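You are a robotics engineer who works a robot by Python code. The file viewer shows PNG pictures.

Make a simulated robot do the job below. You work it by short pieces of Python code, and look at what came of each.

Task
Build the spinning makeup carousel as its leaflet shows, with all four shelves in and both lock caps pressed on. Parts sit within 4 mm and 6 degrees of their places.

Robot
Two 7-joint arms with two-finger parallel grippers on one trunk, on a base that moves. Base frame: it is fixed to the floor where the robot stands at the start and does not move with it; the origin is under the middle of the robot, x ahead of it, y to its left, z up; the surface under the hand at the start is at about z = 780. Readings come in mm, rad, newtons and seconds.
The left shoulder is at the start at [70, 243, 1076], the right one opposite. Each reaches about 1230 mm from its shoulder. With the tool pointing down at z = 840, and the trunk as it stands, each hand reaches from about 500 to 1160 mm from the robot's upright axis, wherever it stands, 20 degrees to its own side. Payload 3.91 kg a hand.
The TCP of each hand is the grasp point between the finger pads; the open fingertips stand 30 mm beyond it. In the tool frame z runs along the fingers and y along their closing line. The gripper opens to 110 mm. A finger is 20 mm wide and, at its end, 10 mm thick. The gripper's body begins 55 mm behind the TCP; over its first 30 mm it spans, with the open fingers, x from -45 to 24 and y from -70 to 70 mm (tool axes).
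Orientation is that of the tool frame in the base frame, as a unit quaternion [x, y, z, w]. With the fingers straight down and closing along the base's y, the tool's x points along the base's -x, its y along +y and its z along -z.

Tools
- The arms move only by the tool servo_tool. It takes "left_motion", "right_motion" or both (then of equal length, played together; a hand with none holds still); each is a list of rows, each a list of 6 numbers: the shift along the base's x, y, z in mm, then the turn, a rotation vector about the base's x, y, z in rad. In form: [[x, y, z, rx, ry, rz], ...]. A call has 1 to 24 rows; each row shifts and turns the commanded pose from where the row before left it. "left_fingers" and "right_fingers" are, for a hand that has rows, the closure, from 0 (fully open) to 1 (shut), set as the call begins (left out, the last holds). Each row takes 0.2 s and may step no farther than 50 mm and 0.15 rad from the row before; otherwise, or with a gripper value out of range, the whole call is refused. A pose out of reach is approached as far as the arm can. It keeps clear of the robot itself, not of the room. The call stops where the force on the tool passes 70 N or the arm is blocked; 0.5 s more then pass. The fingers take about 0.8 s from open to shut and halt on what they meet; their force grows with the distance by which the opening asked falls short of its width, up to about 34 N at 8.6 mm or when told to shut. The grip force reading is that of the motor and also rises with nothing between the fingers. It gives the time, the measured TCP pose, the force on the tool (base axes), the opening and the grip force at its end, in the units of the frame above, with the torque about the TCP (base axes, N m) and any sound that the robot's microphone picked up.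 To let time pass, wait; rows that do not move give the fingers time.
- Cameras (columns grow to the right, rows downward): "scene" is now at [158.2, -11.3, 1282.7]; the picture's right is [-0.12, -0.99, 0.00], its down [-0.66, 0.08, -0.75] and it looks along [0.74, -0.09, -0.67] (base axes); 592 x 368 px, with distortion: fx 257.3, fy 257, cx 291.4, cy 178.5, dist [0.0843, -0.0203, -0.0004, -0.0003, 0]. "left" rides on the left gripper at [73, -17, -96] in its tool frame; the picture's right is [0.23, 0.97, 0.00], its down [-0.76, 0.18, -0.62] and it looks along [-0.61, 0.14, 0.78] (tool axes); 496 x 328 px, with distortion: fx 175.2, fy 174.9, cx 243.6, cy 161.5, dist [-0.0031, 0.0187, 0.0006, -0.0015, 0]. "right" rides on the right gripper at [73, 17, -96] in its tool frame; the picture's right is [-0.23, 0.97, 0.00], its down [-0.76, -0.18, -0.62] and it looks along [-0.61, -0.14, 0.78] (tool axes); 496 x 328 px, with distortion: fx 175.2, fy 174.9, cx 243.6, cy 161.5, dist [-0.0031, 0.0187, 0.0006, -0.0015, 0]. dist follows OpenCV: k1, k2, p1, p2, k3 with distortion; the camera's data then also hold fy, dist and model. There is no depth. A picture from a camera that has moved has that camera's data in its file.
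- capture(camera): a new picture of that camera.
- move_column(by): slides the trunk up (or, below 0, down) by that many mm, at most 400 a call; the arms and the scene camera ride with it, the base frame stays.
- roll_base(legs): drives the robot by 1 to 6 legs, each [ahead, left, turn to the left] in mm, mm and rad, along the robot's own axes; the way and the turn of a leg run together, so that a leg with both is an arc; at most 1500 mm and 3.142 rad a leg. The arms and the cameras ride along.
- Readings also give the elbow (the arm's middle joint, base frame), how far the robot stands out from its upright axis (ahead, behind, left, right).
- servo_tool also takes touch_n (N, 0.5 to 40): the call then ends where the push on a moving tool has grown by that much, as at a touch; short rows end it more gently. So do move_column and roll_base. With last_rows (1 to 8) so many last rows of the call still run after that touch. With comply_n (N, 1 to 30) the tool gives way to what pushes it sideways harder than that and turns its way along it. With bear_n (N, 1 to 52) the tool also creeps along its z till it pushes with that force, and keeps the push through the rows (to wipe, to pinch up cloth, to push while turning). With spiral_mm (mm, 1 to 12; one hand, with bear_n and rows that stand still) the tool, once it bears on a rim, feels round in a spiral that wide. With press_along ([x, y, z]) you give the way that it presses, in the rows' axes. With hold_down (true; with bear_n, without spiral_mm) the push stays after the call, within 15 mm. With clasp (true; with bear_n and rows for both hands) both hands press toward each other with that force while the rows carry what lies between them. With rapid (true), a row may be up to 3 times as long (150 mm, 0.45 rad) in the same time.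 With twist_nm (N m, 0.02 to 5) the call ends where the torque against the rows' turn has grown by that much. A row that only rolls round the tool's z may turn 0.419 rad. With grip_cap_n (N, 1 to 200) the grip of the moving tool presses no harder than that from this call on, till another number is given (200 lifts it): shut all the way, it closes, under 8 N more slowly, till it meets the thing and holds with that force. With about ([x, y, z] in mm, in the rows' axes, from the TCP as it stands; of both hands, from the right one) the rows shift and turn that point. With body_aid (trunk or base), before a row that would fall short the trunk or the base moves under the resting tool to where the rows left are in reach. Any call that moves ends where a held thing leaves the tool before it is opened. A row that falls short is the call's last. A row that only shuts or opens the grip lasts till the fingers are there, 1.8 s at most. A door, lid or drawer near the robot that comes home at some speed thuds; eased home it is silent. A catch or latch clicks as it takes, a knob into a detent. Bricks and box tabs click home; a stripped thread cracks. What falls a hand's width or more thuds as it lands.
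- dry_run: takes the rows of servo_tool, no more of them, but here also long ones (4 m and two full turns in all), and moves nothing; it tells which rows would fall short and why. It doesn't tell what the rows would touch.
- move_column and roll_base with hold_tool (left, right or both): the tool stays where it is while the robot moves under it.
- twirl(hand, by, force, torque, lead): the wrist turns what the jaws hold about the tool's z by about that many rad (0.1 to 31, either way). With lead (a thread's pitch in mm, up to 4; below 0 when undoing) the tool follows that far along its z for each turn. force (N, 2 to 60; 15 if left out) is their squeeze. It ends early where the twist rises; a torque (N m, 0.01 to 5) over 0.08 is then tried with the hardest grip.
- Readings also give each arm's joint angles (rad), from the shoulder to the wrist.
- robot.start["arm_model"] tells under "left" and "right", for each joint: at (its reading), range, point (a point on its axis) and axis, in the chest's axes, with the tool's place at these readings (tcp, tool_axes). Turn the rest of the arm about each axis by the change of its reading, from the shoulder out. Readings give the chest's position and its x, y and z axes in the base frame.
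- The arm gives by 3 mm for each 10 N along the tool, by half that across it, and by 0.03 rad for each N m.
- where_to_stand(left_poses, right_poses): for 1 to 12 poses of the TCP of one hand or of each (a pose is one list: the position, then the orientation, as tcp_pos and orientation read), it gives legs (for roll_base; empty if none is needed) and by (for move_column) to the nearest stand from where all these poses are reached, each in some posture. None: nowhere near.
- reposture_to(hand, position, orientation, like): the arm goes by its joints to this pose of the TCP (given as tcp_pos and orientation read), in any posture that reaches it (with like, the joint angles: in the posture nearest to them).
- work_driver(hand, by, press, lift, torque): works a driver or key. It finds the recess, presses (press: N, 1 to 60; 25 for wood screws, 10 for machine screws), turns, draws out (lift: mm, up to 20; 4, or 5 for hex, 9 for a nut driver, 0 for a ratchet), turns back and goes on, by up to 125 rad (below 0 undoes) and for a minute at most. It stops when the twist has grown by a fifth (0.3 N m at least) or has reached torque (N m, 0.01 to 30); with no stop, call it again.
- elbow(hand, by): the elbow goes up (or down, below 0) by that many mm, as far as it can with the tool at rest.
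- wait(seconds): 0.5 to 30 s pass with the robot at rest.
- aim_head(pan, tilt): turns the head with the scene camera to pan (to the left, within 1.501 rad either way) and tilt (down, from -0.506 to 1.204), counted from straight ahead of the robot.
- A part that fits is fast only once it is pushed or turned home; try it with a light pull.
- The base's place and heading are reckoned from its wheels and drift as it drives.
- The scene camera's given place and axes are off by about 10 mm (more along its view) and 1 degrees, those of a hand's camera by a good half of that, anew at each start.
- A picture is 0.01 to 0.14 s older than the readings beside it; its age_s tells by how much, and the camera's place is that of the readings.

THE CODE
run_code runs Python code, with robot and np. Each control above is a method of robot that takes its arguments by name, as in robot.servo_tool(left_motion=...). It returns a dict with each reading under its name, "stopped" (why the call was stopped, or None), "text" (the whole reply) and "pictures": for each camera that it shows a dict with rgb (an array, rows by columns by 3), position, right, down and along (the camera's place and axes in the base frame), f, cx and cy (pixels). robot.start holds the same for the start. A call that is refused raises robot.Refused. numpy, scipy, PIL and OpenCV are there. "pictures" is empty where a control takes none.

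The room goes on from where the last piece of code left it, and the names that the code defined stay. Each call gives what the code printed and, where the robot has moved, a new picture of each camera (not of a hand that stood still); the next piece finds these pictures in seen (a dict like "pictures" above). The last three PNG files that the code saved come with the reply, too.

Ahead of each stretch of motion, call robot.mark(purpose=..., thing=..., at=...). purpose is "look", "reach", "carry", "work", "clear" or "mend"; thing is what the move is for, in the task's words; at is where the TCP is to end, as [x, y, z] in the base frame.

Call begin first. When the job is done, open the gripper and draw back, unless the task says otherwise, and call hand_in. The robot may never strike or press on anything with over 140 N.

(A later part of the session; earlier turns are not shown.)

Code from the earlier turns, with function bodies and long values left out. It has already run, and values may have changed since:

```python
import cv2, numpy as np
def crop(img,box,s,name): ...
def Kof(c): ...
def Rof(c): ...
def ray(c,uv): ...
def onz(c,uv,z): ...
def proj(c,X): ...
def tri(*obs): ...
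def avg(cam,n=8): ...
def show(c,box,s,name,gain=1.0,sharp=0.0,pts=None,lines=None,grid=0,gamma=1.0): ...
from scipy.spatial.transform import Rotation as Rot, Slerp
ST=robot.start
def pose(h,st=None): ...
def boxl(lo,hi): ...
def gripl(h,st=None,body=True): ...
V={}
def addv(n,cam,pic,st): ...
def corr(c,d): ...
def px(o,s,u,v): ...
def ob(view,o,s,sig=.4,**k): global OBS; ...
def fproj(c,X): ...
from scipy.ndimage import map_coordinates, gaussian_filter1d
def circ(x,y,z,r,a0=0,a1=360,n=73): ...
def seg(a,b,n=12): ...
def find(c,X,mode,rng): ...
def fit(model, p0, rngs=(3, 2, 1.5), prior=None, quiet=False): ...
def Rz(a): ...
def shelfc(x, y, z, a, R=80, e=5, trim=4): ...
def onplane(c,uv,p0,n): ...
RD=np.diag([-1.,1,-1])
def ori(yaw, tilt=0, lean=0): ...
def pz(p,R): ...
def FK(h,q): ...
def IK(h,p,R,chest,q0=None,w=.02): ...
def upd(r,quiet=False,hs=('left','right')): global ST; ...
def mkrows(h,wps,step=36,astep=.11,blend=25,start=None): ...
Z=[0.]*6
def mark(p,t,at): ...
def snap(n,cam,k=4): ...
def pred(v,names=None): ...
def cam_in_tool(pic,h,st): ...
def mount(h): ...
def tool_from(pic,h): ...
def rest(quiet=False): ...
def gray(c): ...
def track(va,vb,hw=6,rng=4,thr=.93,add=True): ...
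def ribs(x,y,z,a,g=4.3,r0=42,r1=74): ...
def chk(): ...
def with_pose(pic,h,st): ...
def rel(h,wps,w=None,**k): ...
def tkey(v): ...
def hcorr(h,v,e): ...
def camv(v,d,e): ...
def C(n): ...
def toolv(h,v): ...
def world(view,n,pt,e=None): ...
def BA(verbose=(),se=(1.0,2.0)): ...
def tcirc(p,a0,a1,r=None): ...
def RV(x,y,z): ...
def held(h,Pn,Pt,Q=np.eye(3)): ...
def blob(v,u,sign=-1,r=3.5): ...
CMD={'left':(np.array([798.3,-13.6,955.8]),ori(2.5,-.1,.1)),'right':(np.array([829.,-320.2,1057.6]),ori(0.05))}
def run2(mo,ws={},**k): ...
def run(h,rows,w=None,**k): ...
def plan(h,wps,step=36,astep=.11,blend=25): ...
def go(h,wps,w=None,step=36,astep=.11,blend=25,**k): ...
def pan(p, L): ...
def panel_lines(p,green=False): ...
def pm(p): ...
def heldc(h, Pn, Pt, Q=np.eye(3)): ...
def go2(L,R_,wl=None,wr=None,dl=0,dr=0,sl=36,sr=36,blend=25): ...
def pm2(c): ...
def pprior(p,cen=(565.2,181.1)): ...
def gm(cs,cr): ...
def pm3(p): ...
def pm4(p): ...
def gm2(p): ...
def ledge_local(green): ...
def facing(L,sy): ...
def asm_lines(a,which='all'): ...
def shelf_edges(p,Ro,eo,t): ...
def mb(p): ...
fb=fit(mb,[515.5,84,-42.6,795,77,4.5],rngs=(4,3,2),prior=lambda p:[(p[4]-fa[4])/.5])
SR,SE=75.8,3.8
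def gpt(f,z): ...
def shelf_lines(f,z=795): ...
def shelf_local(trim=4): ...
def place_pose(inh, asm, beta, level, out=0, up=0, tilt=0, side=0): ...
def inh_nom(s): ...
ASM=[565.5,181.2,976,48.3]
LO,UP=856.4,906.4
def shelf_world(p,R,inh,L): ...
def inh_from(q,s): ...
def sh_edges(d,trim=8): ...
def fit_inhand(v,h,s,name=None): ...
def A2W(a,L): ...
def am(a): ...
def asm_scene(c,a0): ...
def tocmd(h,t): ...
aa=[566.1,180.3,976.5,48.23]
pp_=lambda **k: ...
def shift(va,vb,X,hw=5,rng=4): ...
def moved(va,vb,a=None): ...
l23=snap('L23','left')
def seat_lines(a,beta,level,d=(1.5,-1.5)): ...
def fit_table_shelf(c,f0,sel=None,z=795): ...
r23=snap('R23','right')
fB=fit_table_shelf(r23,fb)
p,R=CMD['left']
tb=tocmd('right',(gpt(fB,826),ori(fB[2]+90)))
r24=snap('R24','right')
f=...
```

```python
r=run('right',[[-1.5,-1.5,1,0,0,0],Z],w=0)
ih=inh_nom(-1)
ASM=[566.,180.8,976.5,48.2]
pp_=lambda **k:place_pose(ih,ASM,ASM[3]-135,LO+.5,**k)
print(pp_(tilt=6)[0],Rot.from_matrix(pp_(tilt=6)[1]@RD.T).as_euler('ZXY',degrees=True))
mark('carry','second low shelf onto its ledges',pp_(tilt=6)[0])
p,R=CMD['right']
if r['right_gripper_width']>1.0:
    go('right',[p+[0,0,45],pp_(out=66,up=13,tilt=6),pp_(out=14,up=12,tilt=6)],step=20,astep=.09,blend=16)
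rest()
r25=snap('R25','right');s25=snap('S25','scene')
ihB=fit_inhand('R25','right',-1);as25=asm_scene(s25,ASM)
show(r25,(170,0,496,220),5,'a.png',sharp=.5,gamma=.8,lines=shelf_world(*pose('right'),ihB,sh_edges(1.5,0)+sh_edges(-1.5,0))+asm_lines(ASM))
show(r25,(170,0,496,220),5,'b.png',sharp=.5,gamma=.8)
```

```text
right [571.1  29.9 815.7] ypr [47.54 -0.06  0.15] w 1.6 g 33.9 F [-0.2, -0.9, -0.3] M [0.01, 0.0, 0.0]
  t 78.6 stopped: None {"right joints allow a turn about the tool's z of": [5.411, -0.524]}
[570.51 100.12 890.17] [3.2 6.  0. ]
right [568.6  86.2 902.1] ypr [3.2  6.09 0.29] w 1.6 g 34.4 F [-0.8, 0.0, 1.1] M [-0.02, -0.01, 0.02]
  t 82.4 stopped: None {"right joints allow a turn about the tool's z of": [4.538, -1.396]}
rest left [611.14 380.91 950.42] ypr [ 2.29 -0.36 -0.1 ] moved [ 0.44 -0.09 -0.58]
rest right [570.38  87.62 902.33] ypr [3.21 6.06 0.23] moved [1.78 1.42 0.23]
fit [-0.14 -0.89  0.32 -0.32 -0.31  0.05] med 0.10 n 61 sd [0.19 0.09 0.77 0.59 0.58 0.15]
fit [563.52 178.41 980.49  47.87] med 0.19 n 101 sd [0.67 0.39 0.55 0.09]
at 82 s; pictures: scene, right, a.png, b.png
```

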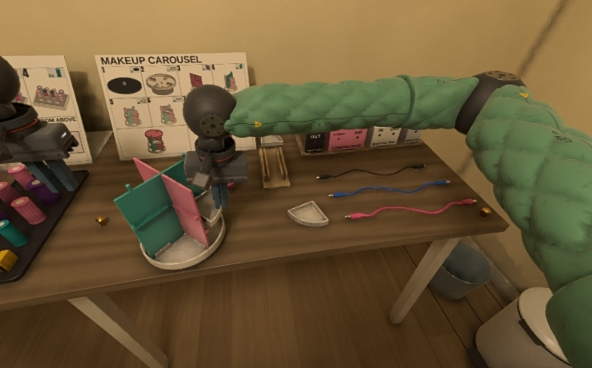

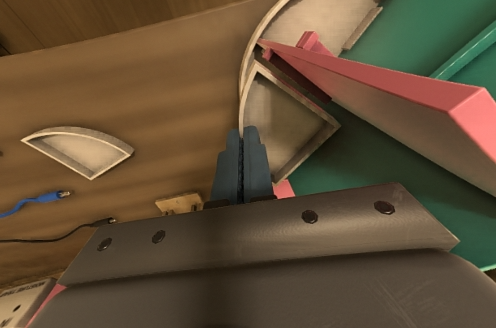

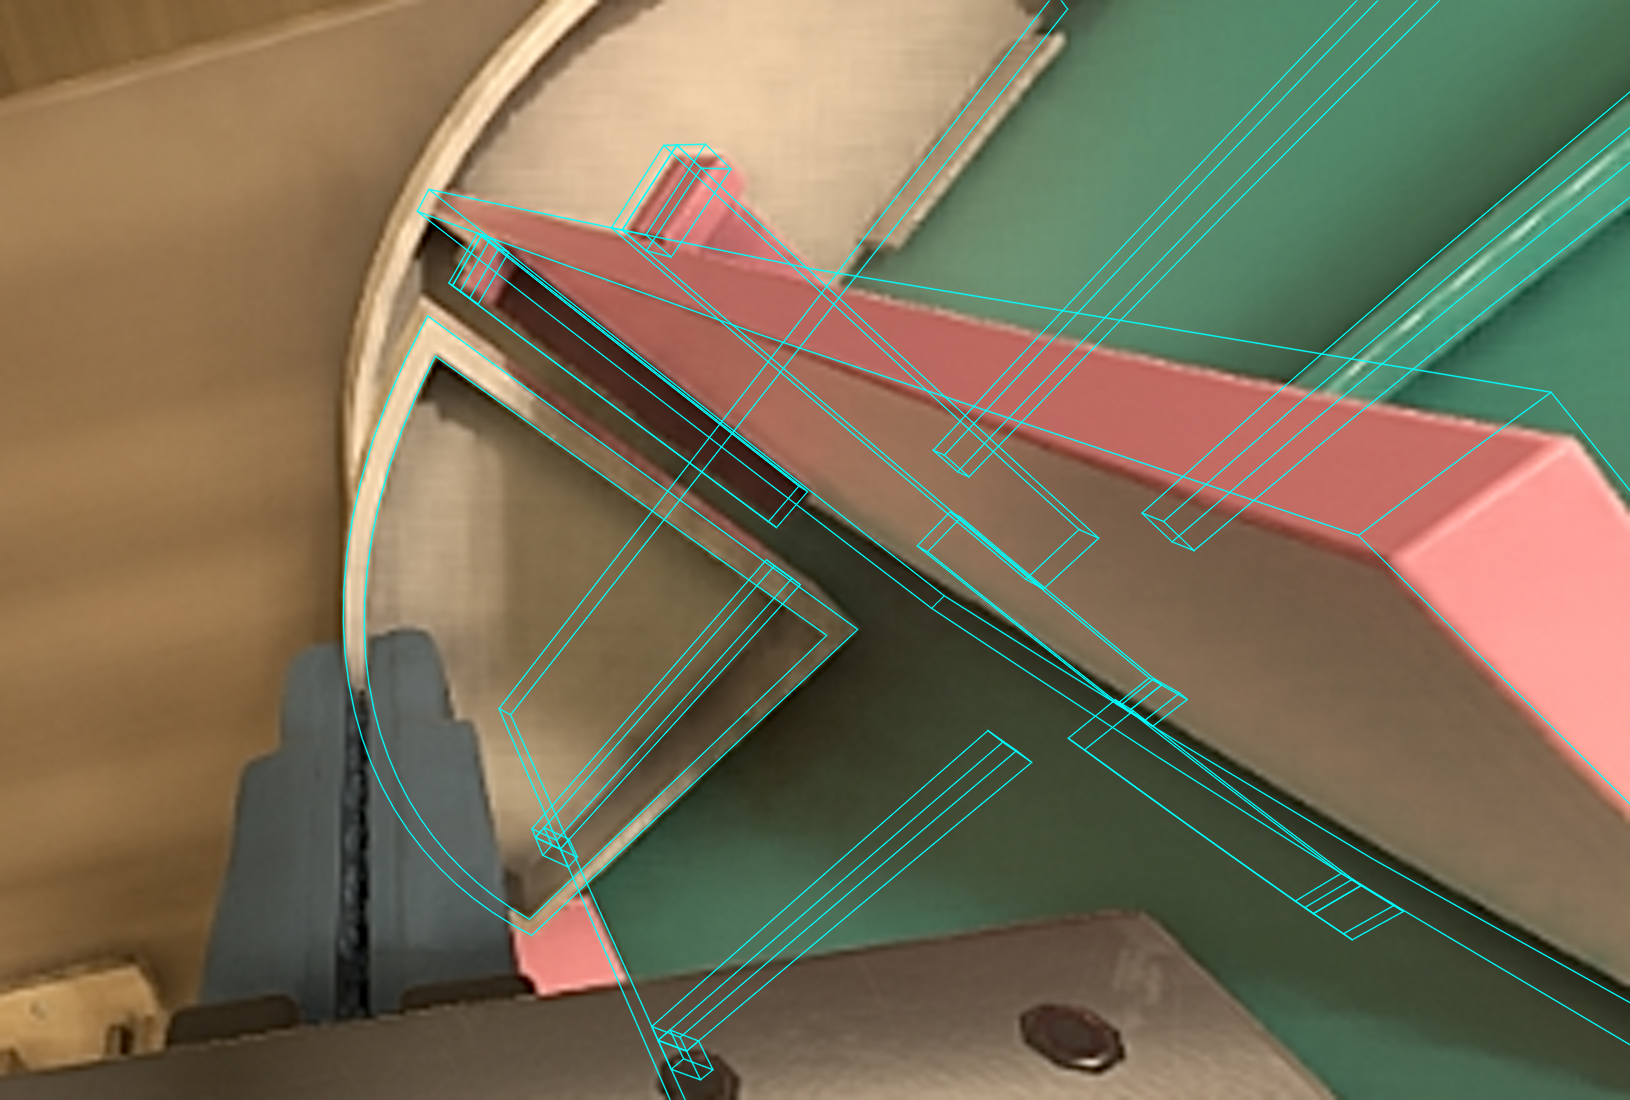

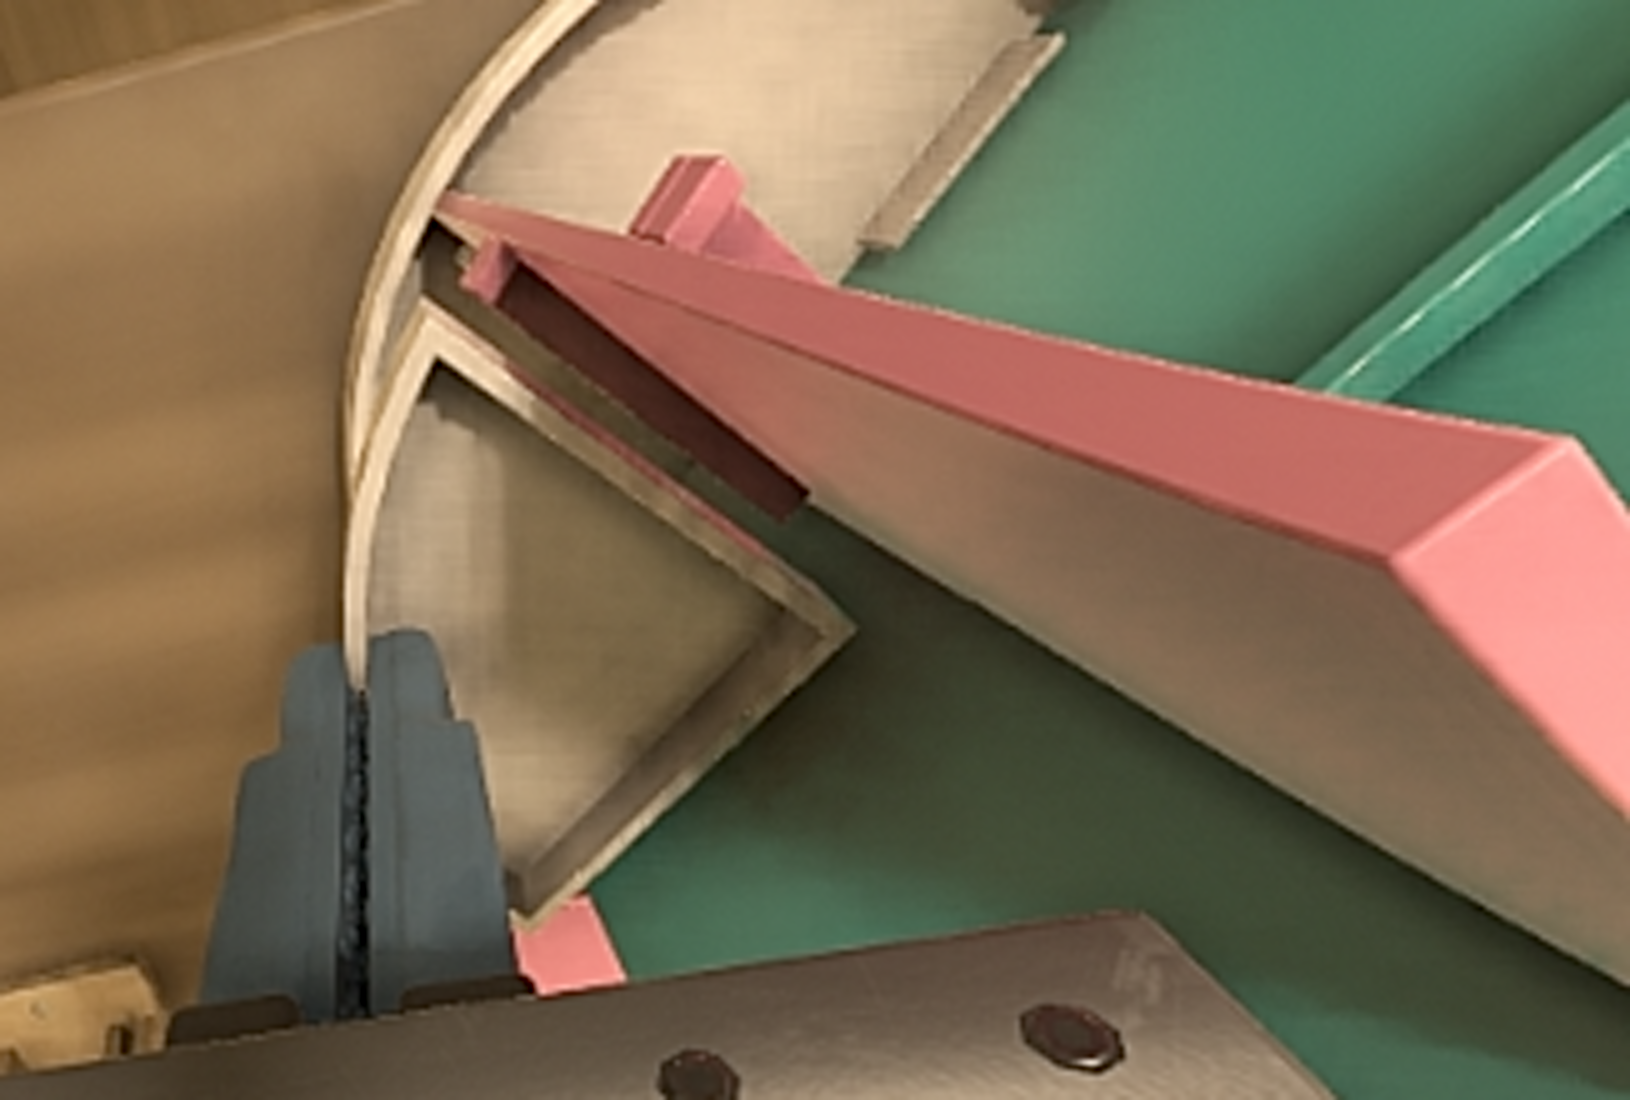

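```python
HW=82.2
aa=[566.3,181.1,976.5,48.1]
print('cmd-act',CMD['right'][0]-pose('right')[0])
pp_=lambda **k:place_pose(ihB,aa,aa[3]-135,aa[2]-119.7,**k)
rows=plan('right',[tocmd('right',pp_(out=-.6,up=10,tilt=5.8)),tocmd('right',pp_(out=-.6,up=7.5,tilt=5.8))],step=5,blend=2)+[[0,0,-1.5,0,0,0]]*7
r=run('right',rows,touch_n=3)
rest(); print('target',pp_(out=-.6,up=0,tilt=5.8)[0])
r26=snap('R26','right');s26=snap('S26','scene')
moved('S25','S26')
show(r26,(200,0,400,200),6,'a.png',sharp=.5,gamma=.7)
show(s26,(160,140,260,260),8,'b.png',sharp=1,gamma=.7)
```

```text
cmd-act [ 0.91 -1.48 -0.17]
right [569.4  99.2 896.9] ypr [3.19 5.52 0.54] w 1.6 g 34.0 F [0.4, 0.9, 2.3] M [0.0, 0.1, 0.01]
  t 84.8 stopped: stopped in row 9 (right hand): the force on the tool changed by as much as was asked; the commanded pose now lies on the row's line, as far along as the tool got {"right joints allow a turn about the tool's z of": [4.538, -1.396], 'stopped in row 9 (right hand)': "the force on the tool changed by as much as was asked; the commanded pose now lies on the row's line, as far along as the tool got"}
rest left [610.97 381.09 950.53] ypr [ 2.3  -0.38 -0.11] moved [0. 0. 0.]
rest right [570.11 101.47 897.29] ypr [3.29 5.44 0.49] moved [0. 0. 0.]
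target [570.55 102.1  890.56]
pegR [-3.6, 0.6, 0.92]; gR [-1.2, -1.2, 0.46]; pN [0.4, 3.4, 0.91]; gL [0.0, 0.0, 0.99]; pfoot [0.2, -0.2, 0.98]; gfoot [0.0, 0.0, 0.99];
at 85 s; pictures: scene, right, a.png, b.png
```

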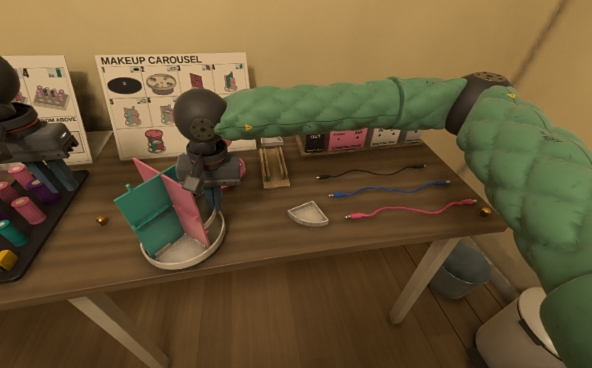

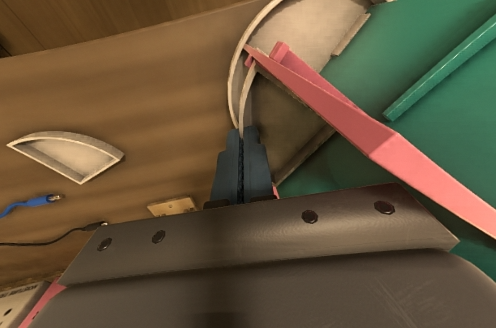

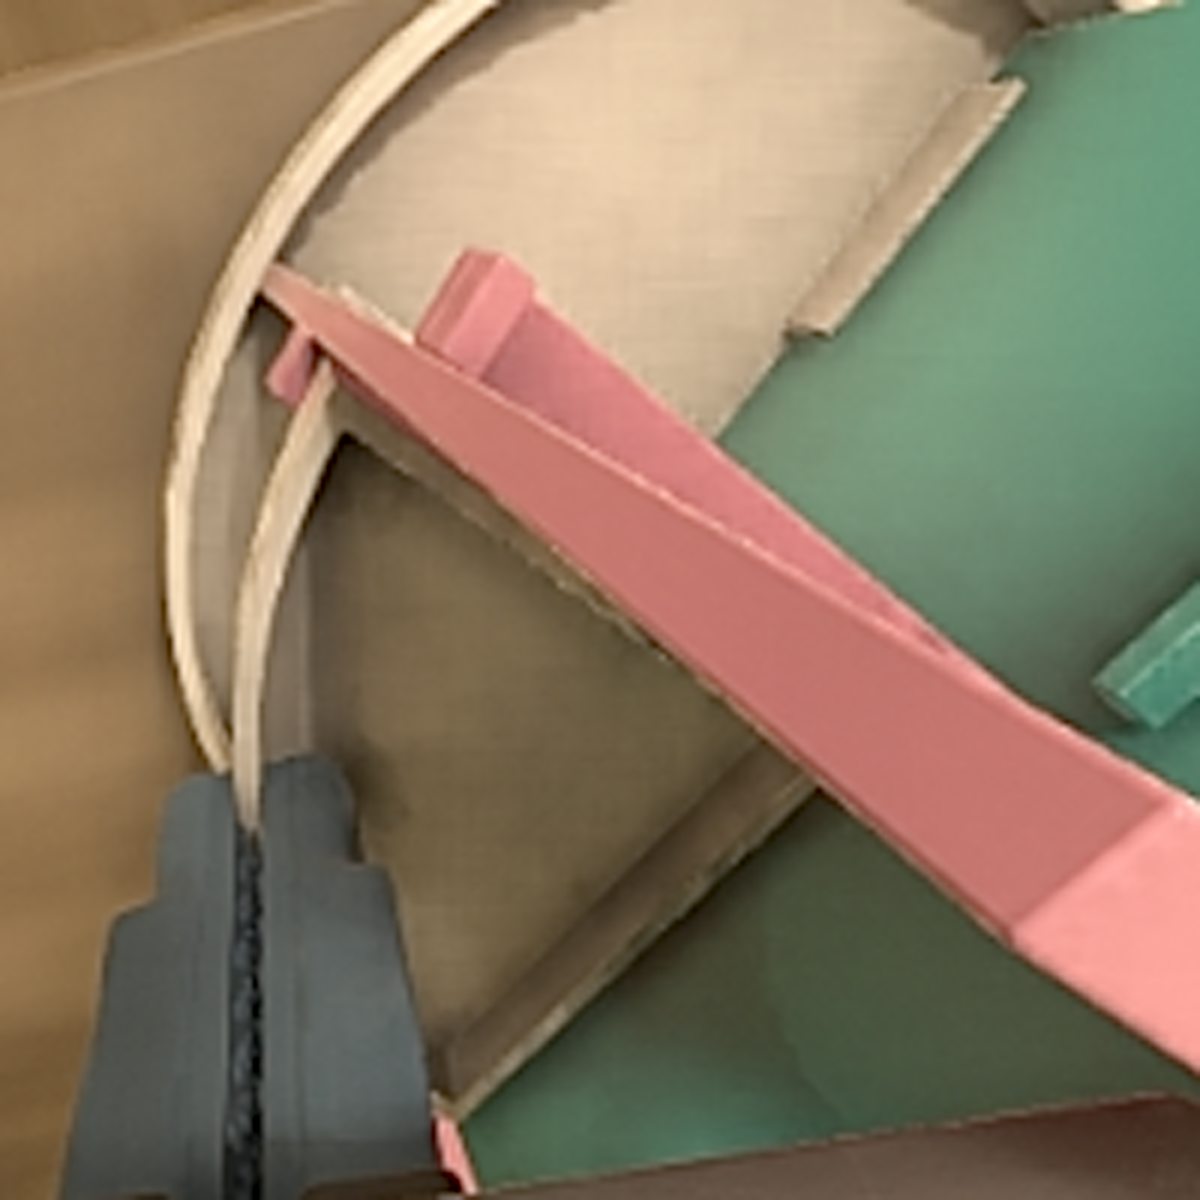

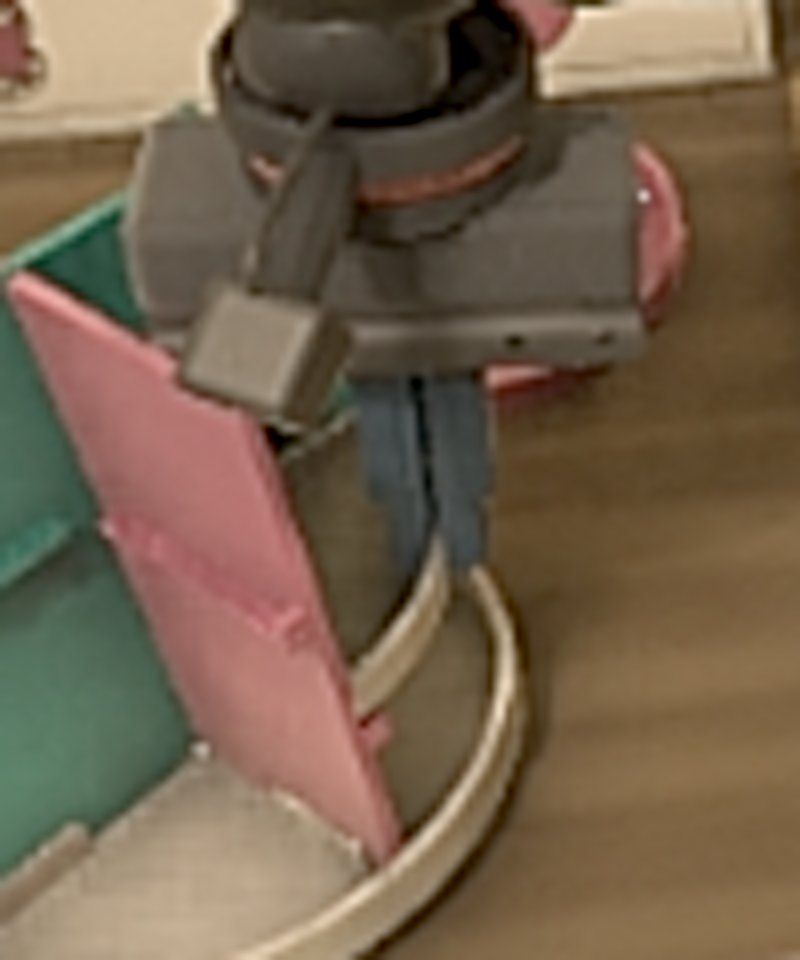

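```python
r=run('right',[[.3,.7,.8,0,0,0],[.3,.8,0,0,-.004,0]]+[[0,0,-1.5,0,0,0]]*7,touch_n=3.5)
rest(); print('target',pp_(out=-.6,up=0,tilt=5.8)[0])
r27=snap('R27','right');s27=snap('S27','scene')
moved('S25','S27')
show(r27,(200,0,400,200),5,'a.png',sharp=.5,gamma=.7)
show(s27,(160,140,260,260),8,'b.png',sharp=1,gamma=.7)
```

```text
right [567.7 102.  891. ] ypr [3.09 5.4  0.2 ] w 1.6 g 34.2 F [0.8, -1.0, 2.4] M [0.02, 0.05, -0.01]
  t 87.0 stopped: stopped in row 9 (right hand): the force on the tool changed by as much as was asked; the commanded pose now lies on the row's line, as far along as the tool got {"right joints allow a turn about the tool's z of": [4.538, -1.396], 'stopped in row 9 (right hand)': "the force on the tool changed by as much as was asked; the commanded pose now lies on the row's line, as far along as the tool got"}
rest left [611.07 381.08 950.53] ypr [ 2.3  -0.38 -0.11] moved [0. 0. 0.]
rest right [570.41 102.69 891.62] ypr [3.27 5.42 0.07] moved [0. 0. 0.]
target [570.55 102.1  890.56]
pegR [-4.0, 0.8, 0.89]; gR [-4.0, -4.0, 0.66]; pN [-1.6, 4.0, 0.67]; gL [0.0, 0.0, 0.99]; pfoot [0.0, 0.0, 0.99]; gfoot [0.0, 0.0, 0.99];
at 87 s; pictures: scene, right, a.png, b.png
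```

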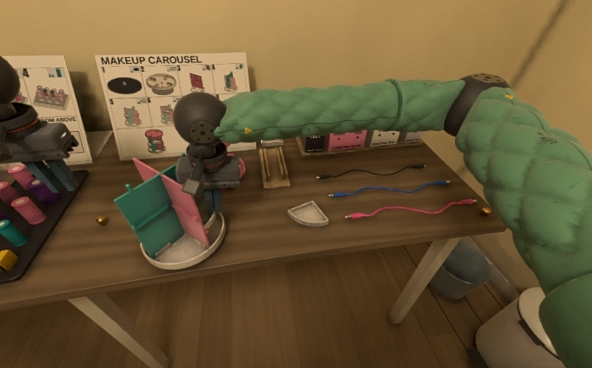

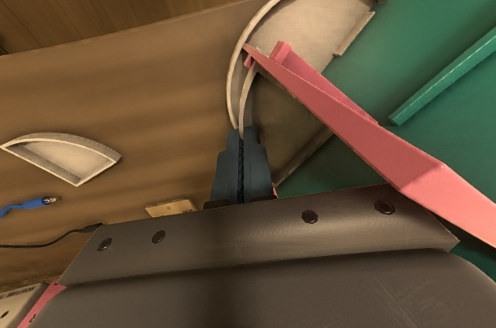

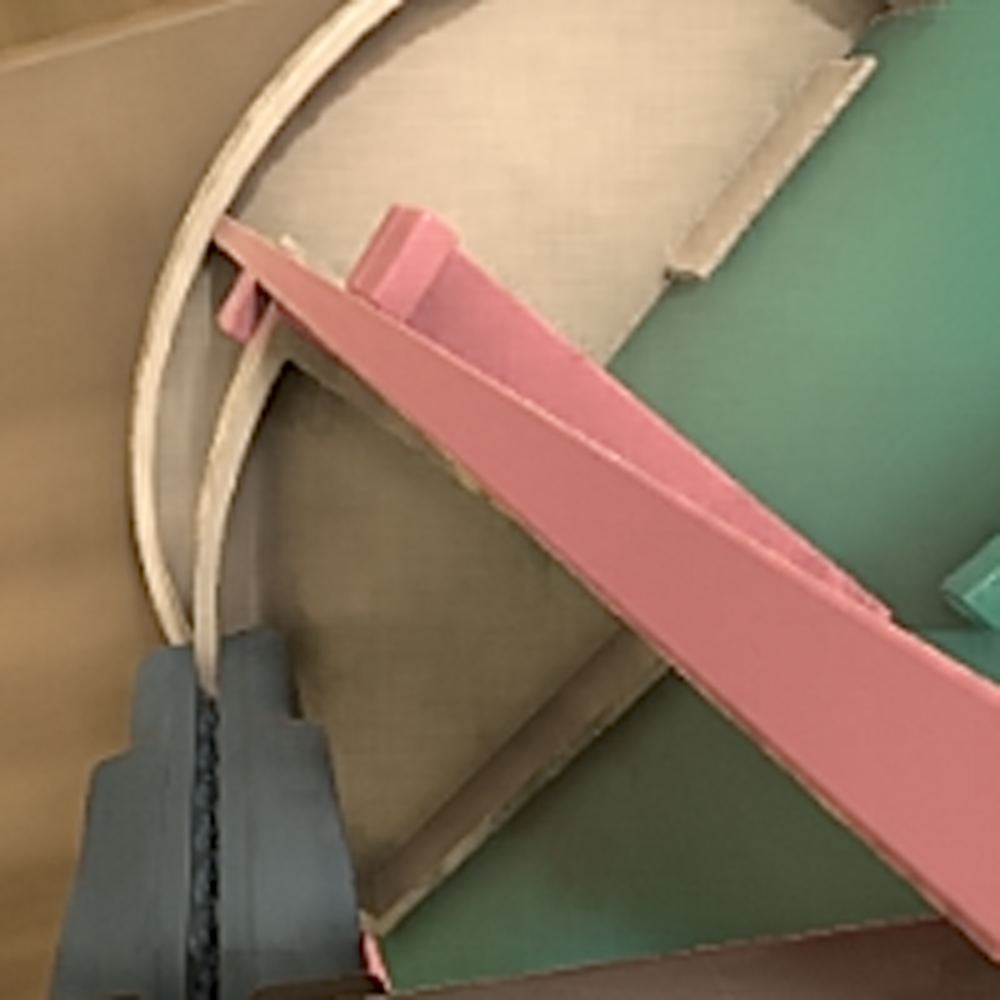

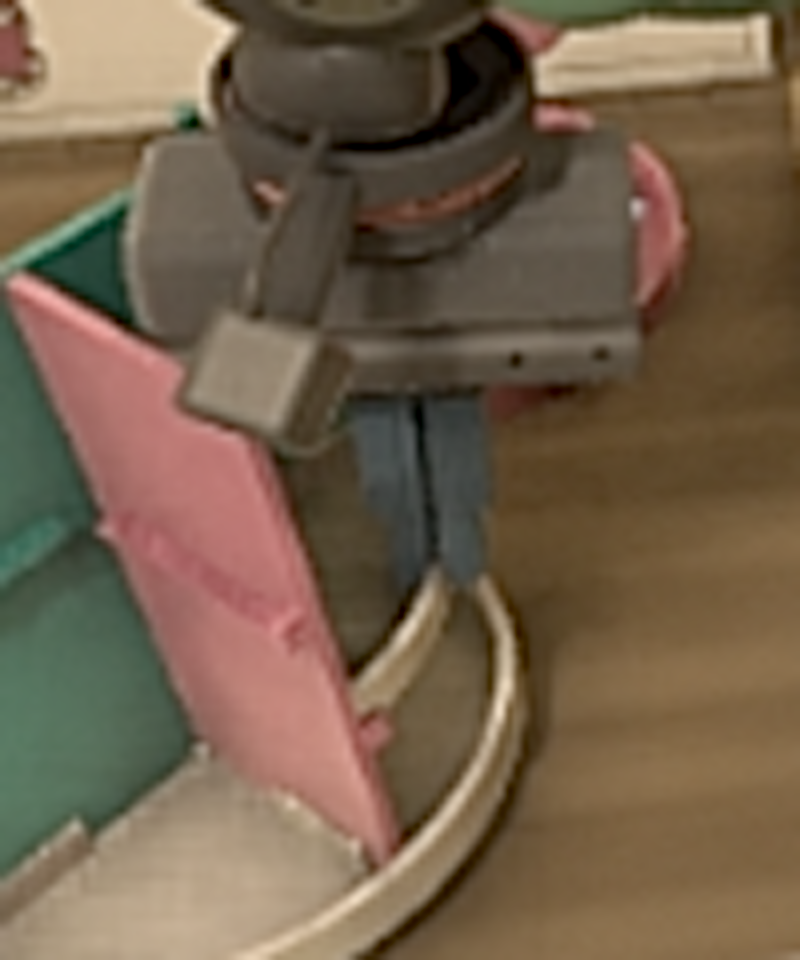

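```python
mark('clear','second low shelf',[572,60,930])
r=run('right',[Z,Z],w=16)
rest()
r28=snap('R28','right');s28=snap('S28','scene')
show(r28,(200,0,400,200),5,'a.png',sharp=.5,gamma=.7,lines=seat_lines(aa,aa[3]-135,aa[2]-119.7))
show(s28,(160,140,260,260),8,'b.png',sharp=1,gamma=.7,lines=seat_lines(aa,aa[3]-135,aa[2]-119.7,(0,)))
fC=fit(lambda p:[(c,l,'ridge') for c in(C('S0'),r25) for l in shelfc(p[0],p[1],795,p[2],SR,SE,8)],[633.5,-133,155],rngs=(4,3,2))
fD=fit(lambda p:[(c,l,'ridge') for c in(C('S15'),C('R0')) for l in shelfc(p[0],p[1],795,p[2],SR,SE,8)],[922,-9,-44.5],rngs=(3,2,1.5))
print(gpt(fC,815),gpt(fD,815))
def dry(h,poses):
    p,R=CMD[h];rows=[]
    for q,Q in poses:
        rows.append([float(v) for v in np.r_[np.array(q)-p,Rot.from_matrix(Q@R.T).as_rotvec()]]);p,R=np.array(q,float),Q
    print(robot.dry_run(**{h+'_motion':rows})['text'])
dry('right',[([572,40,930],ori(3)),(gpt(fC,870),ori(65)),(gpt(fC,815),ori(65)),([530,-30,1025],ori(68)),([474,176,1025],ori(93.2)),([474,176,952],ori(93.2)),([489,177,940],ori(93.2))])
dry('right',[([572,40,1000],ori(3)),([960,-75,950],ori(28)),([960,-75,815],ori(28)),([960,-75,950],ori(28)),([720,150,1000],ori(65)),([642,163,940],ori(76))])
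dry('left',[([760,300,980],ori(10)),([950,-50,950],ori(45)),([976,-62,815],ori(45.5)),([950,-50,950],ori(45)),([720,180,960],ori(85)),([643,186,940],ori(93.2))])
print([(k,V[k][2]['left_elbow']) for k in('L6','L9')],ST['right_elbow'],ST['right_joint angles'])
```

```text
right [569.8 100.6 891.4] ypr [3.32 5.28 0.19] w 15.7 g 0.0 F [-0.3, 0.2, 0.0] M [0.01, 0.02, 0.0]
  t 87.8 stopped: None {'left_mean force': [0.05, -0.04, -0.25], 'right_mean force': [0.29, 0.17, 0.48], "right joints allow a turn about the tool's z of": [4.538, -1.396]}
rest left [610.99 381.09 950.75] ypr [ 2.3  -0.38 -0.12] moved [ 0.49 -0.01 -0.55]
rest right [570.69 101.59 891.86] ypr [3.27 5.36 0.21] moved [0.89 0.99 0.46]
fit [ 633.86 -130.88  155.04] med 0.20 n 112 sd [0.09 0.2  0.2 ]
fit [919.84  -8.67 -44.37] med 0.20 n 105 sd [0.23 0.21 0.31]
[565.14 -98.89 815.  ] [974.02 -61.68 815.  ]
every row is in reach
every row is in reach
every row is in reach
[('L6', [574.4, 440.8, 1116.1]), ('L9', [573.7, 443.3, 1085.2])] [583.2, -420.2, 1066.8] [1.529, 0.401, -1.525, 2.089, -1.602, 1.518, -1.513]
at 88 s; pictures: scene, right, a.png, b.png
```

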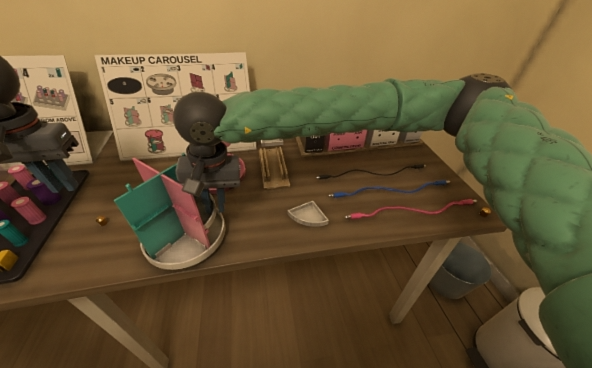

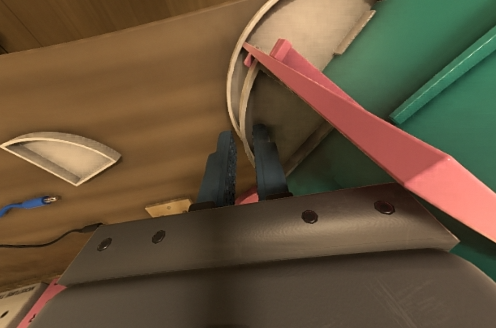

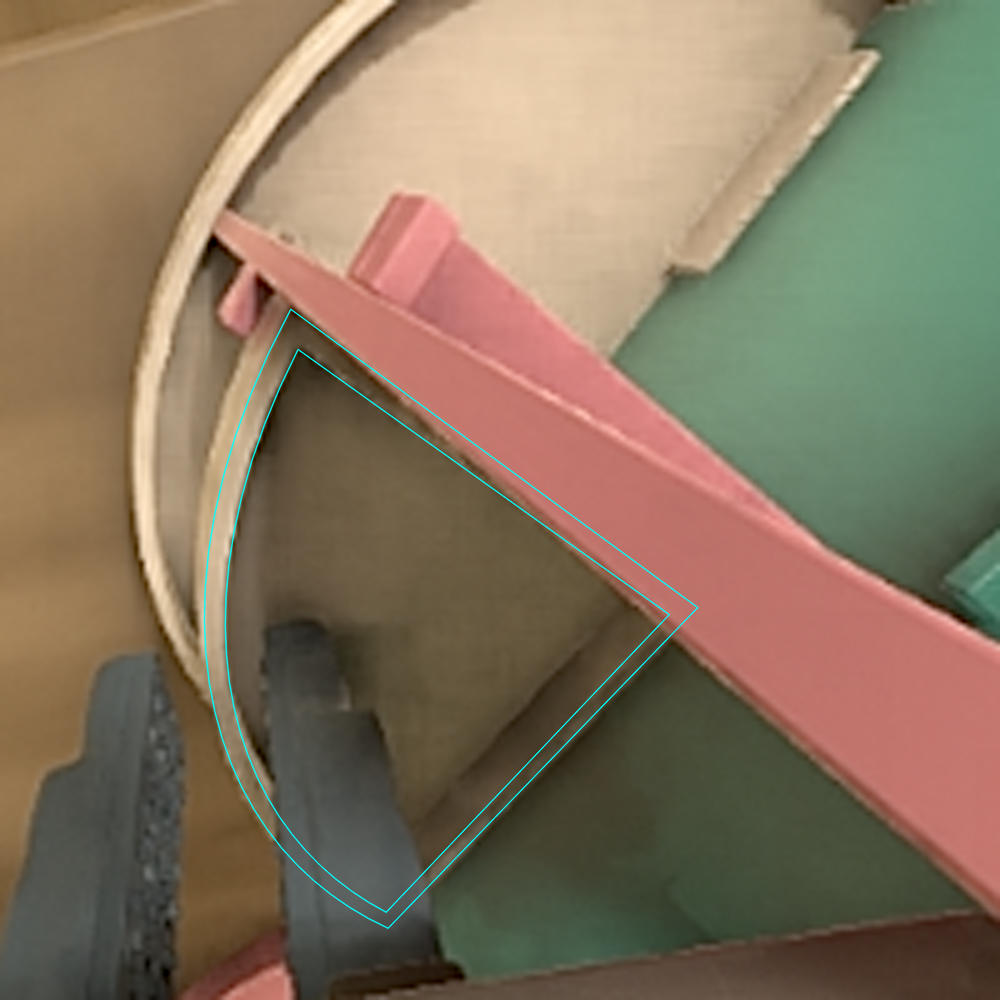

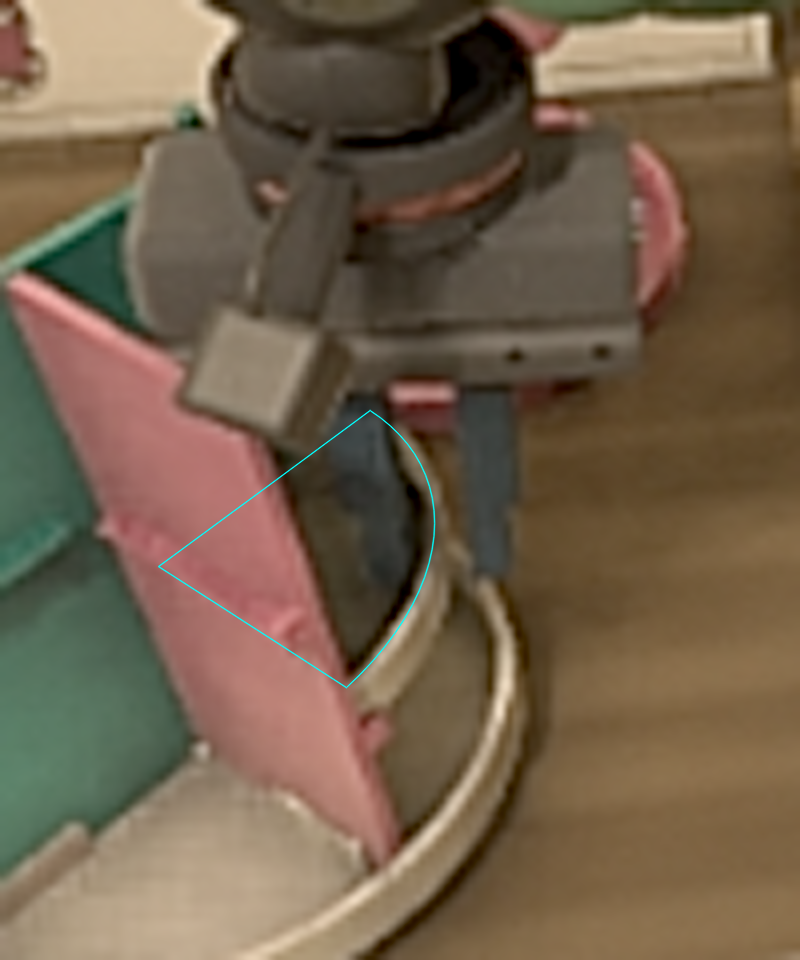

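```python
mark('reach','first high shelf',gpt(fC,816))
p,R=CMD['right']
go2([([790,230,955],ori(18)),([950,-50,950],ori(45.6)),gpt(fD,895)],[p-R[:,2]*32,([572,25,925],ori(6,2)),(gpt(fC,880),ori(65)),gpt(fC,827)],wl=21,sr=30,blend=16)
rest()
r29=snap('R29','right');l29=snap('L29','left');s29=snap('S29','scene')
print(ST['left_elbow'])
def sel_near(L): return [L[1],L[0][:10],L[2][15:]]
def sel_far(L): return [L[0],L[1][:10],L[2][:9]]
f=fit_table_shelf(r29,fC,sel_near);print(gpt(f,816)-pose('right')[0]);fC2=f
f=fit_table_shelf(l29,fD,sel_far);print(gpt(f,816)-pose('left')[0]);fD2=f
show(r29,(80,0,330,200),4,'a.png',sharp=.5,lines=shelf_lines(fC2))
show(l29,(130,0,496,220),4,'b.png',sharp=1,gamma=.8,lines=shelf_lines(fD2))
show(s29,(90,130,250,280),7,'c.png',sharp=1,gamma=.8)
```

```text
left [973.9 -60.7 894.1] ypr [45.65 -0.15 -0.06] w 20.8 g 0.0 F [0.6, 0.8, 0.1] M [-0.03, 0.02, -0.01]
right [563.5 -98.6 825.5] ypr [64.68  0.04 -0.16] w 15.7 g 0.2 F [-0.3, -0.5, 0.8] M [0.0, -0.01, -0.02]
  t 92.8 stopped: None {"left joints allow a turn about the tool's z of": [4.538, -1.396], "right joints allow a turn about the tool's z of": [5.76, -0.175]}
rest left [975.16 -59.06 895.34] ypr [45.59 -0.12 -0.14] moved [1.26 1.64 1.24]
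rest right [564.17 -98.57 826.32] ypr [64.83 -0.06  0.08] moved [0.67 0.03 0.82]
[609.0, 297.2, 1062.4]
fit [ 634.36 -134.6   155.07] med 0.14 n 32 sd [0.13 0.24 0.24]
[  1.46  -4.08 -10.32]
fit [922.97  -5.18 -44.5 ] med 0.10 n 35 sd [0.2  0.14 0.26]
[  1.88   0.75 -79.34]
at 93 s; pictures: scene, right, left, a.png, b.png, c.png
```

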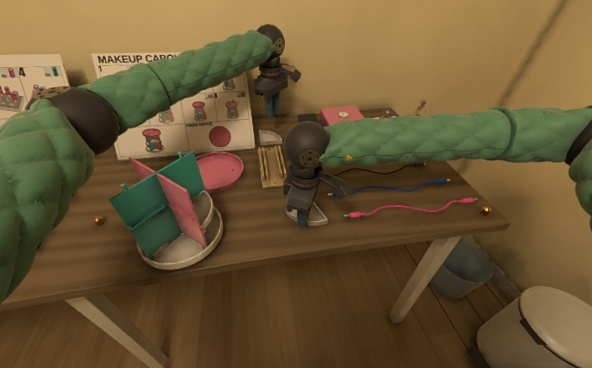

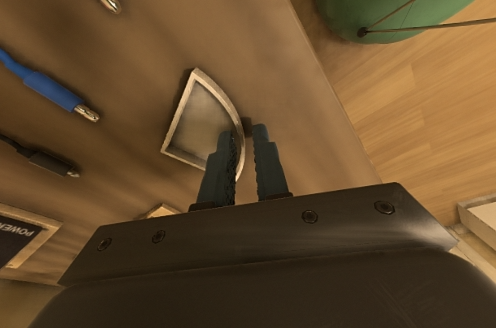

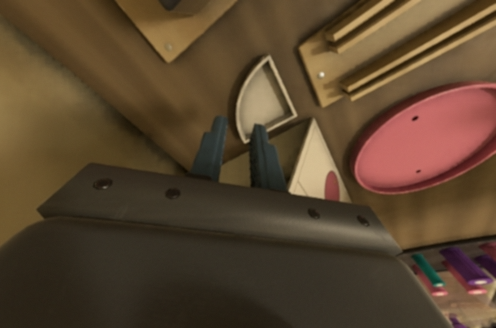

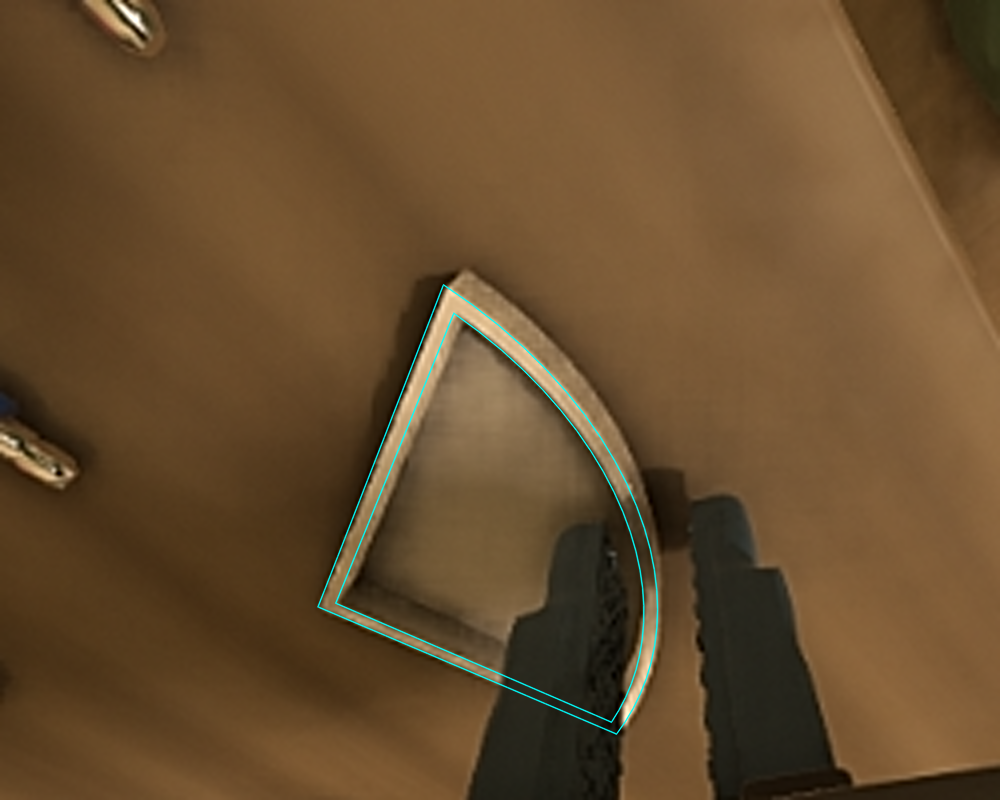

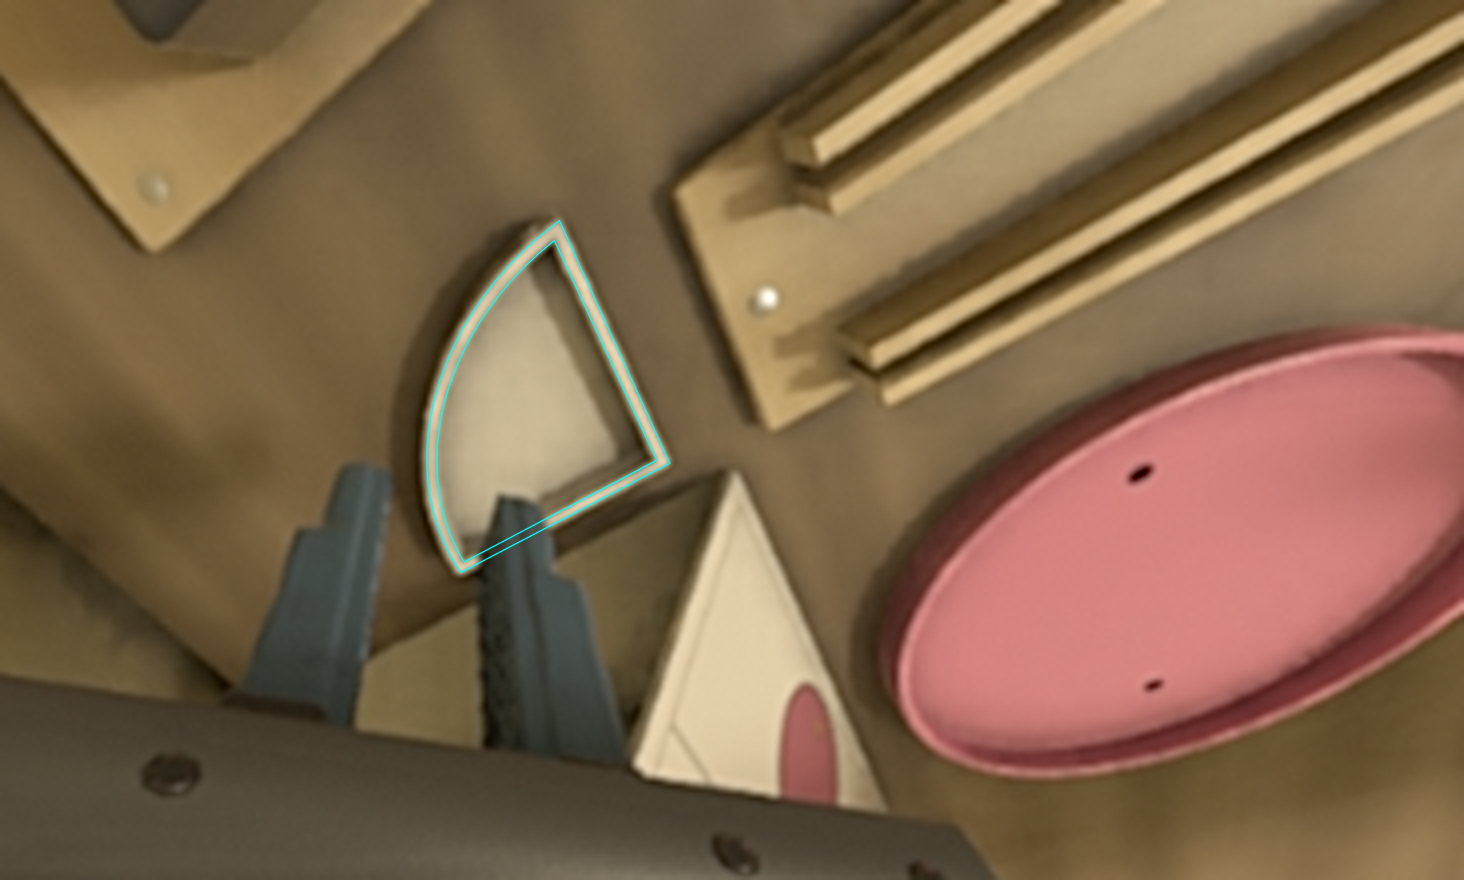

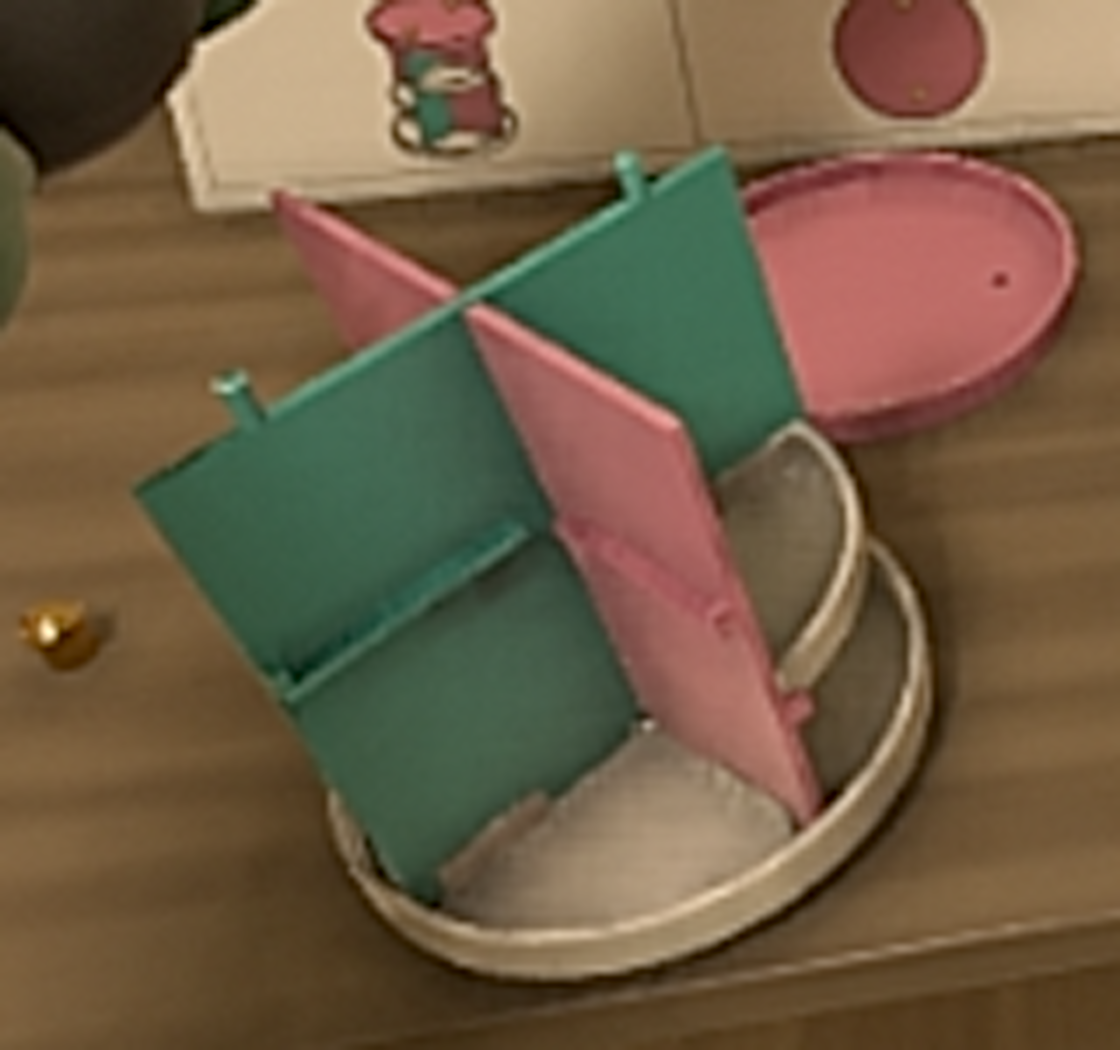

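```python
mark('reach','high shelves',gpt(fD2,816))
r=upd(robot.elbow(hand='left',by=60),hs=('left',));print(r['left_elbow'],r['left_joint angles'])
rest()
tl=tocmd('left',(gpt(fD2,827),pose('left')[1]));tr=tocmd('right',(gpt(fC2,826),pose('right')[1]))
r=go2([tl],[tr],sl=22,wr=20);print(r['left_elbow'])
rest()
l30=snap('L30','left');r30=snap('R30','right')
f=fit_table_shelf(r30,fC2,sel_near);dr_=gpt(f,816)-pose('right')[0];print(dr_)
f=fit_table_shelf(l30,fD2,sel_far);dl_=gpt(f,816)-pose('left')[0];print(dl_)
show(l30,(130,0,496,220),4,'b.png',sharp=1,gamma=.8,lines=shelf_lines(f))
```

```text
left [974.1 -60.5 893.9] ypr [45.65 -0.15 -0.06] w 20.8 g 0.0 F [-0.5, 0.2, 0.4] M [0.0, 0.0, -0.01]
  t 94.0 stopped: None {}
[609.4, 296.0, 1115.5] [1.648, 0.166, -1.684, 1.033, 1.679, -1.513, 1.656]
rest left [975.43 -58.92 895.15] ypr [45.6  -0.1  -0.14] moved [1.33 1.58 1.25]
rest right [564.44 -98.61 826.45] ypr [64.83 -0.04  0.05] moved [ 0.64 -0.01  0.85]
left [975.9 -60.3 826.6] ypr [45.65 -0.26 -0.02] w 20.8 g 0.2 F [1.2, 0.2, 0.3] M [0.02, -0.02, 0.0]
right [ 564.8 -103.6  826.1] ypr [64.84  0.19 -0.12] w 19.8 g 0.1 F [0.7, -0.4, -0.3] M [0.01, 0.03, 0.01]
  t 95.5 stopped: None {"left joints allow a turn about the tool's z of": [4.538, -1.396], "right joints allow a turn about the tool's z of": [5.76, -0.175]}
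[611.3, 291.5, 1081.8]
rest left [976.33 -61.07 828.31] ypr [45.61 -0.12 -0.04] moved [ 0.43 -0.77  1.71]
rest right [ 566.47 -100.8   825.87] ypr [64.98  0.07 -0.15] moved [ 1.67  2.8  -0.23]
fit [ 634.4  -132.89  154.83] med 0.17 n 31 sd [0.15 0.25 0.25]
[-0.67  0.15 -9.87]
fit [922.34  -7.55 -44.74] med 0.09 n 34 sd [0.15 0.1  0.19]
[ -0.15   0.16 -12.31]
at 95 s; pictures: scene, right, left, b.png
```

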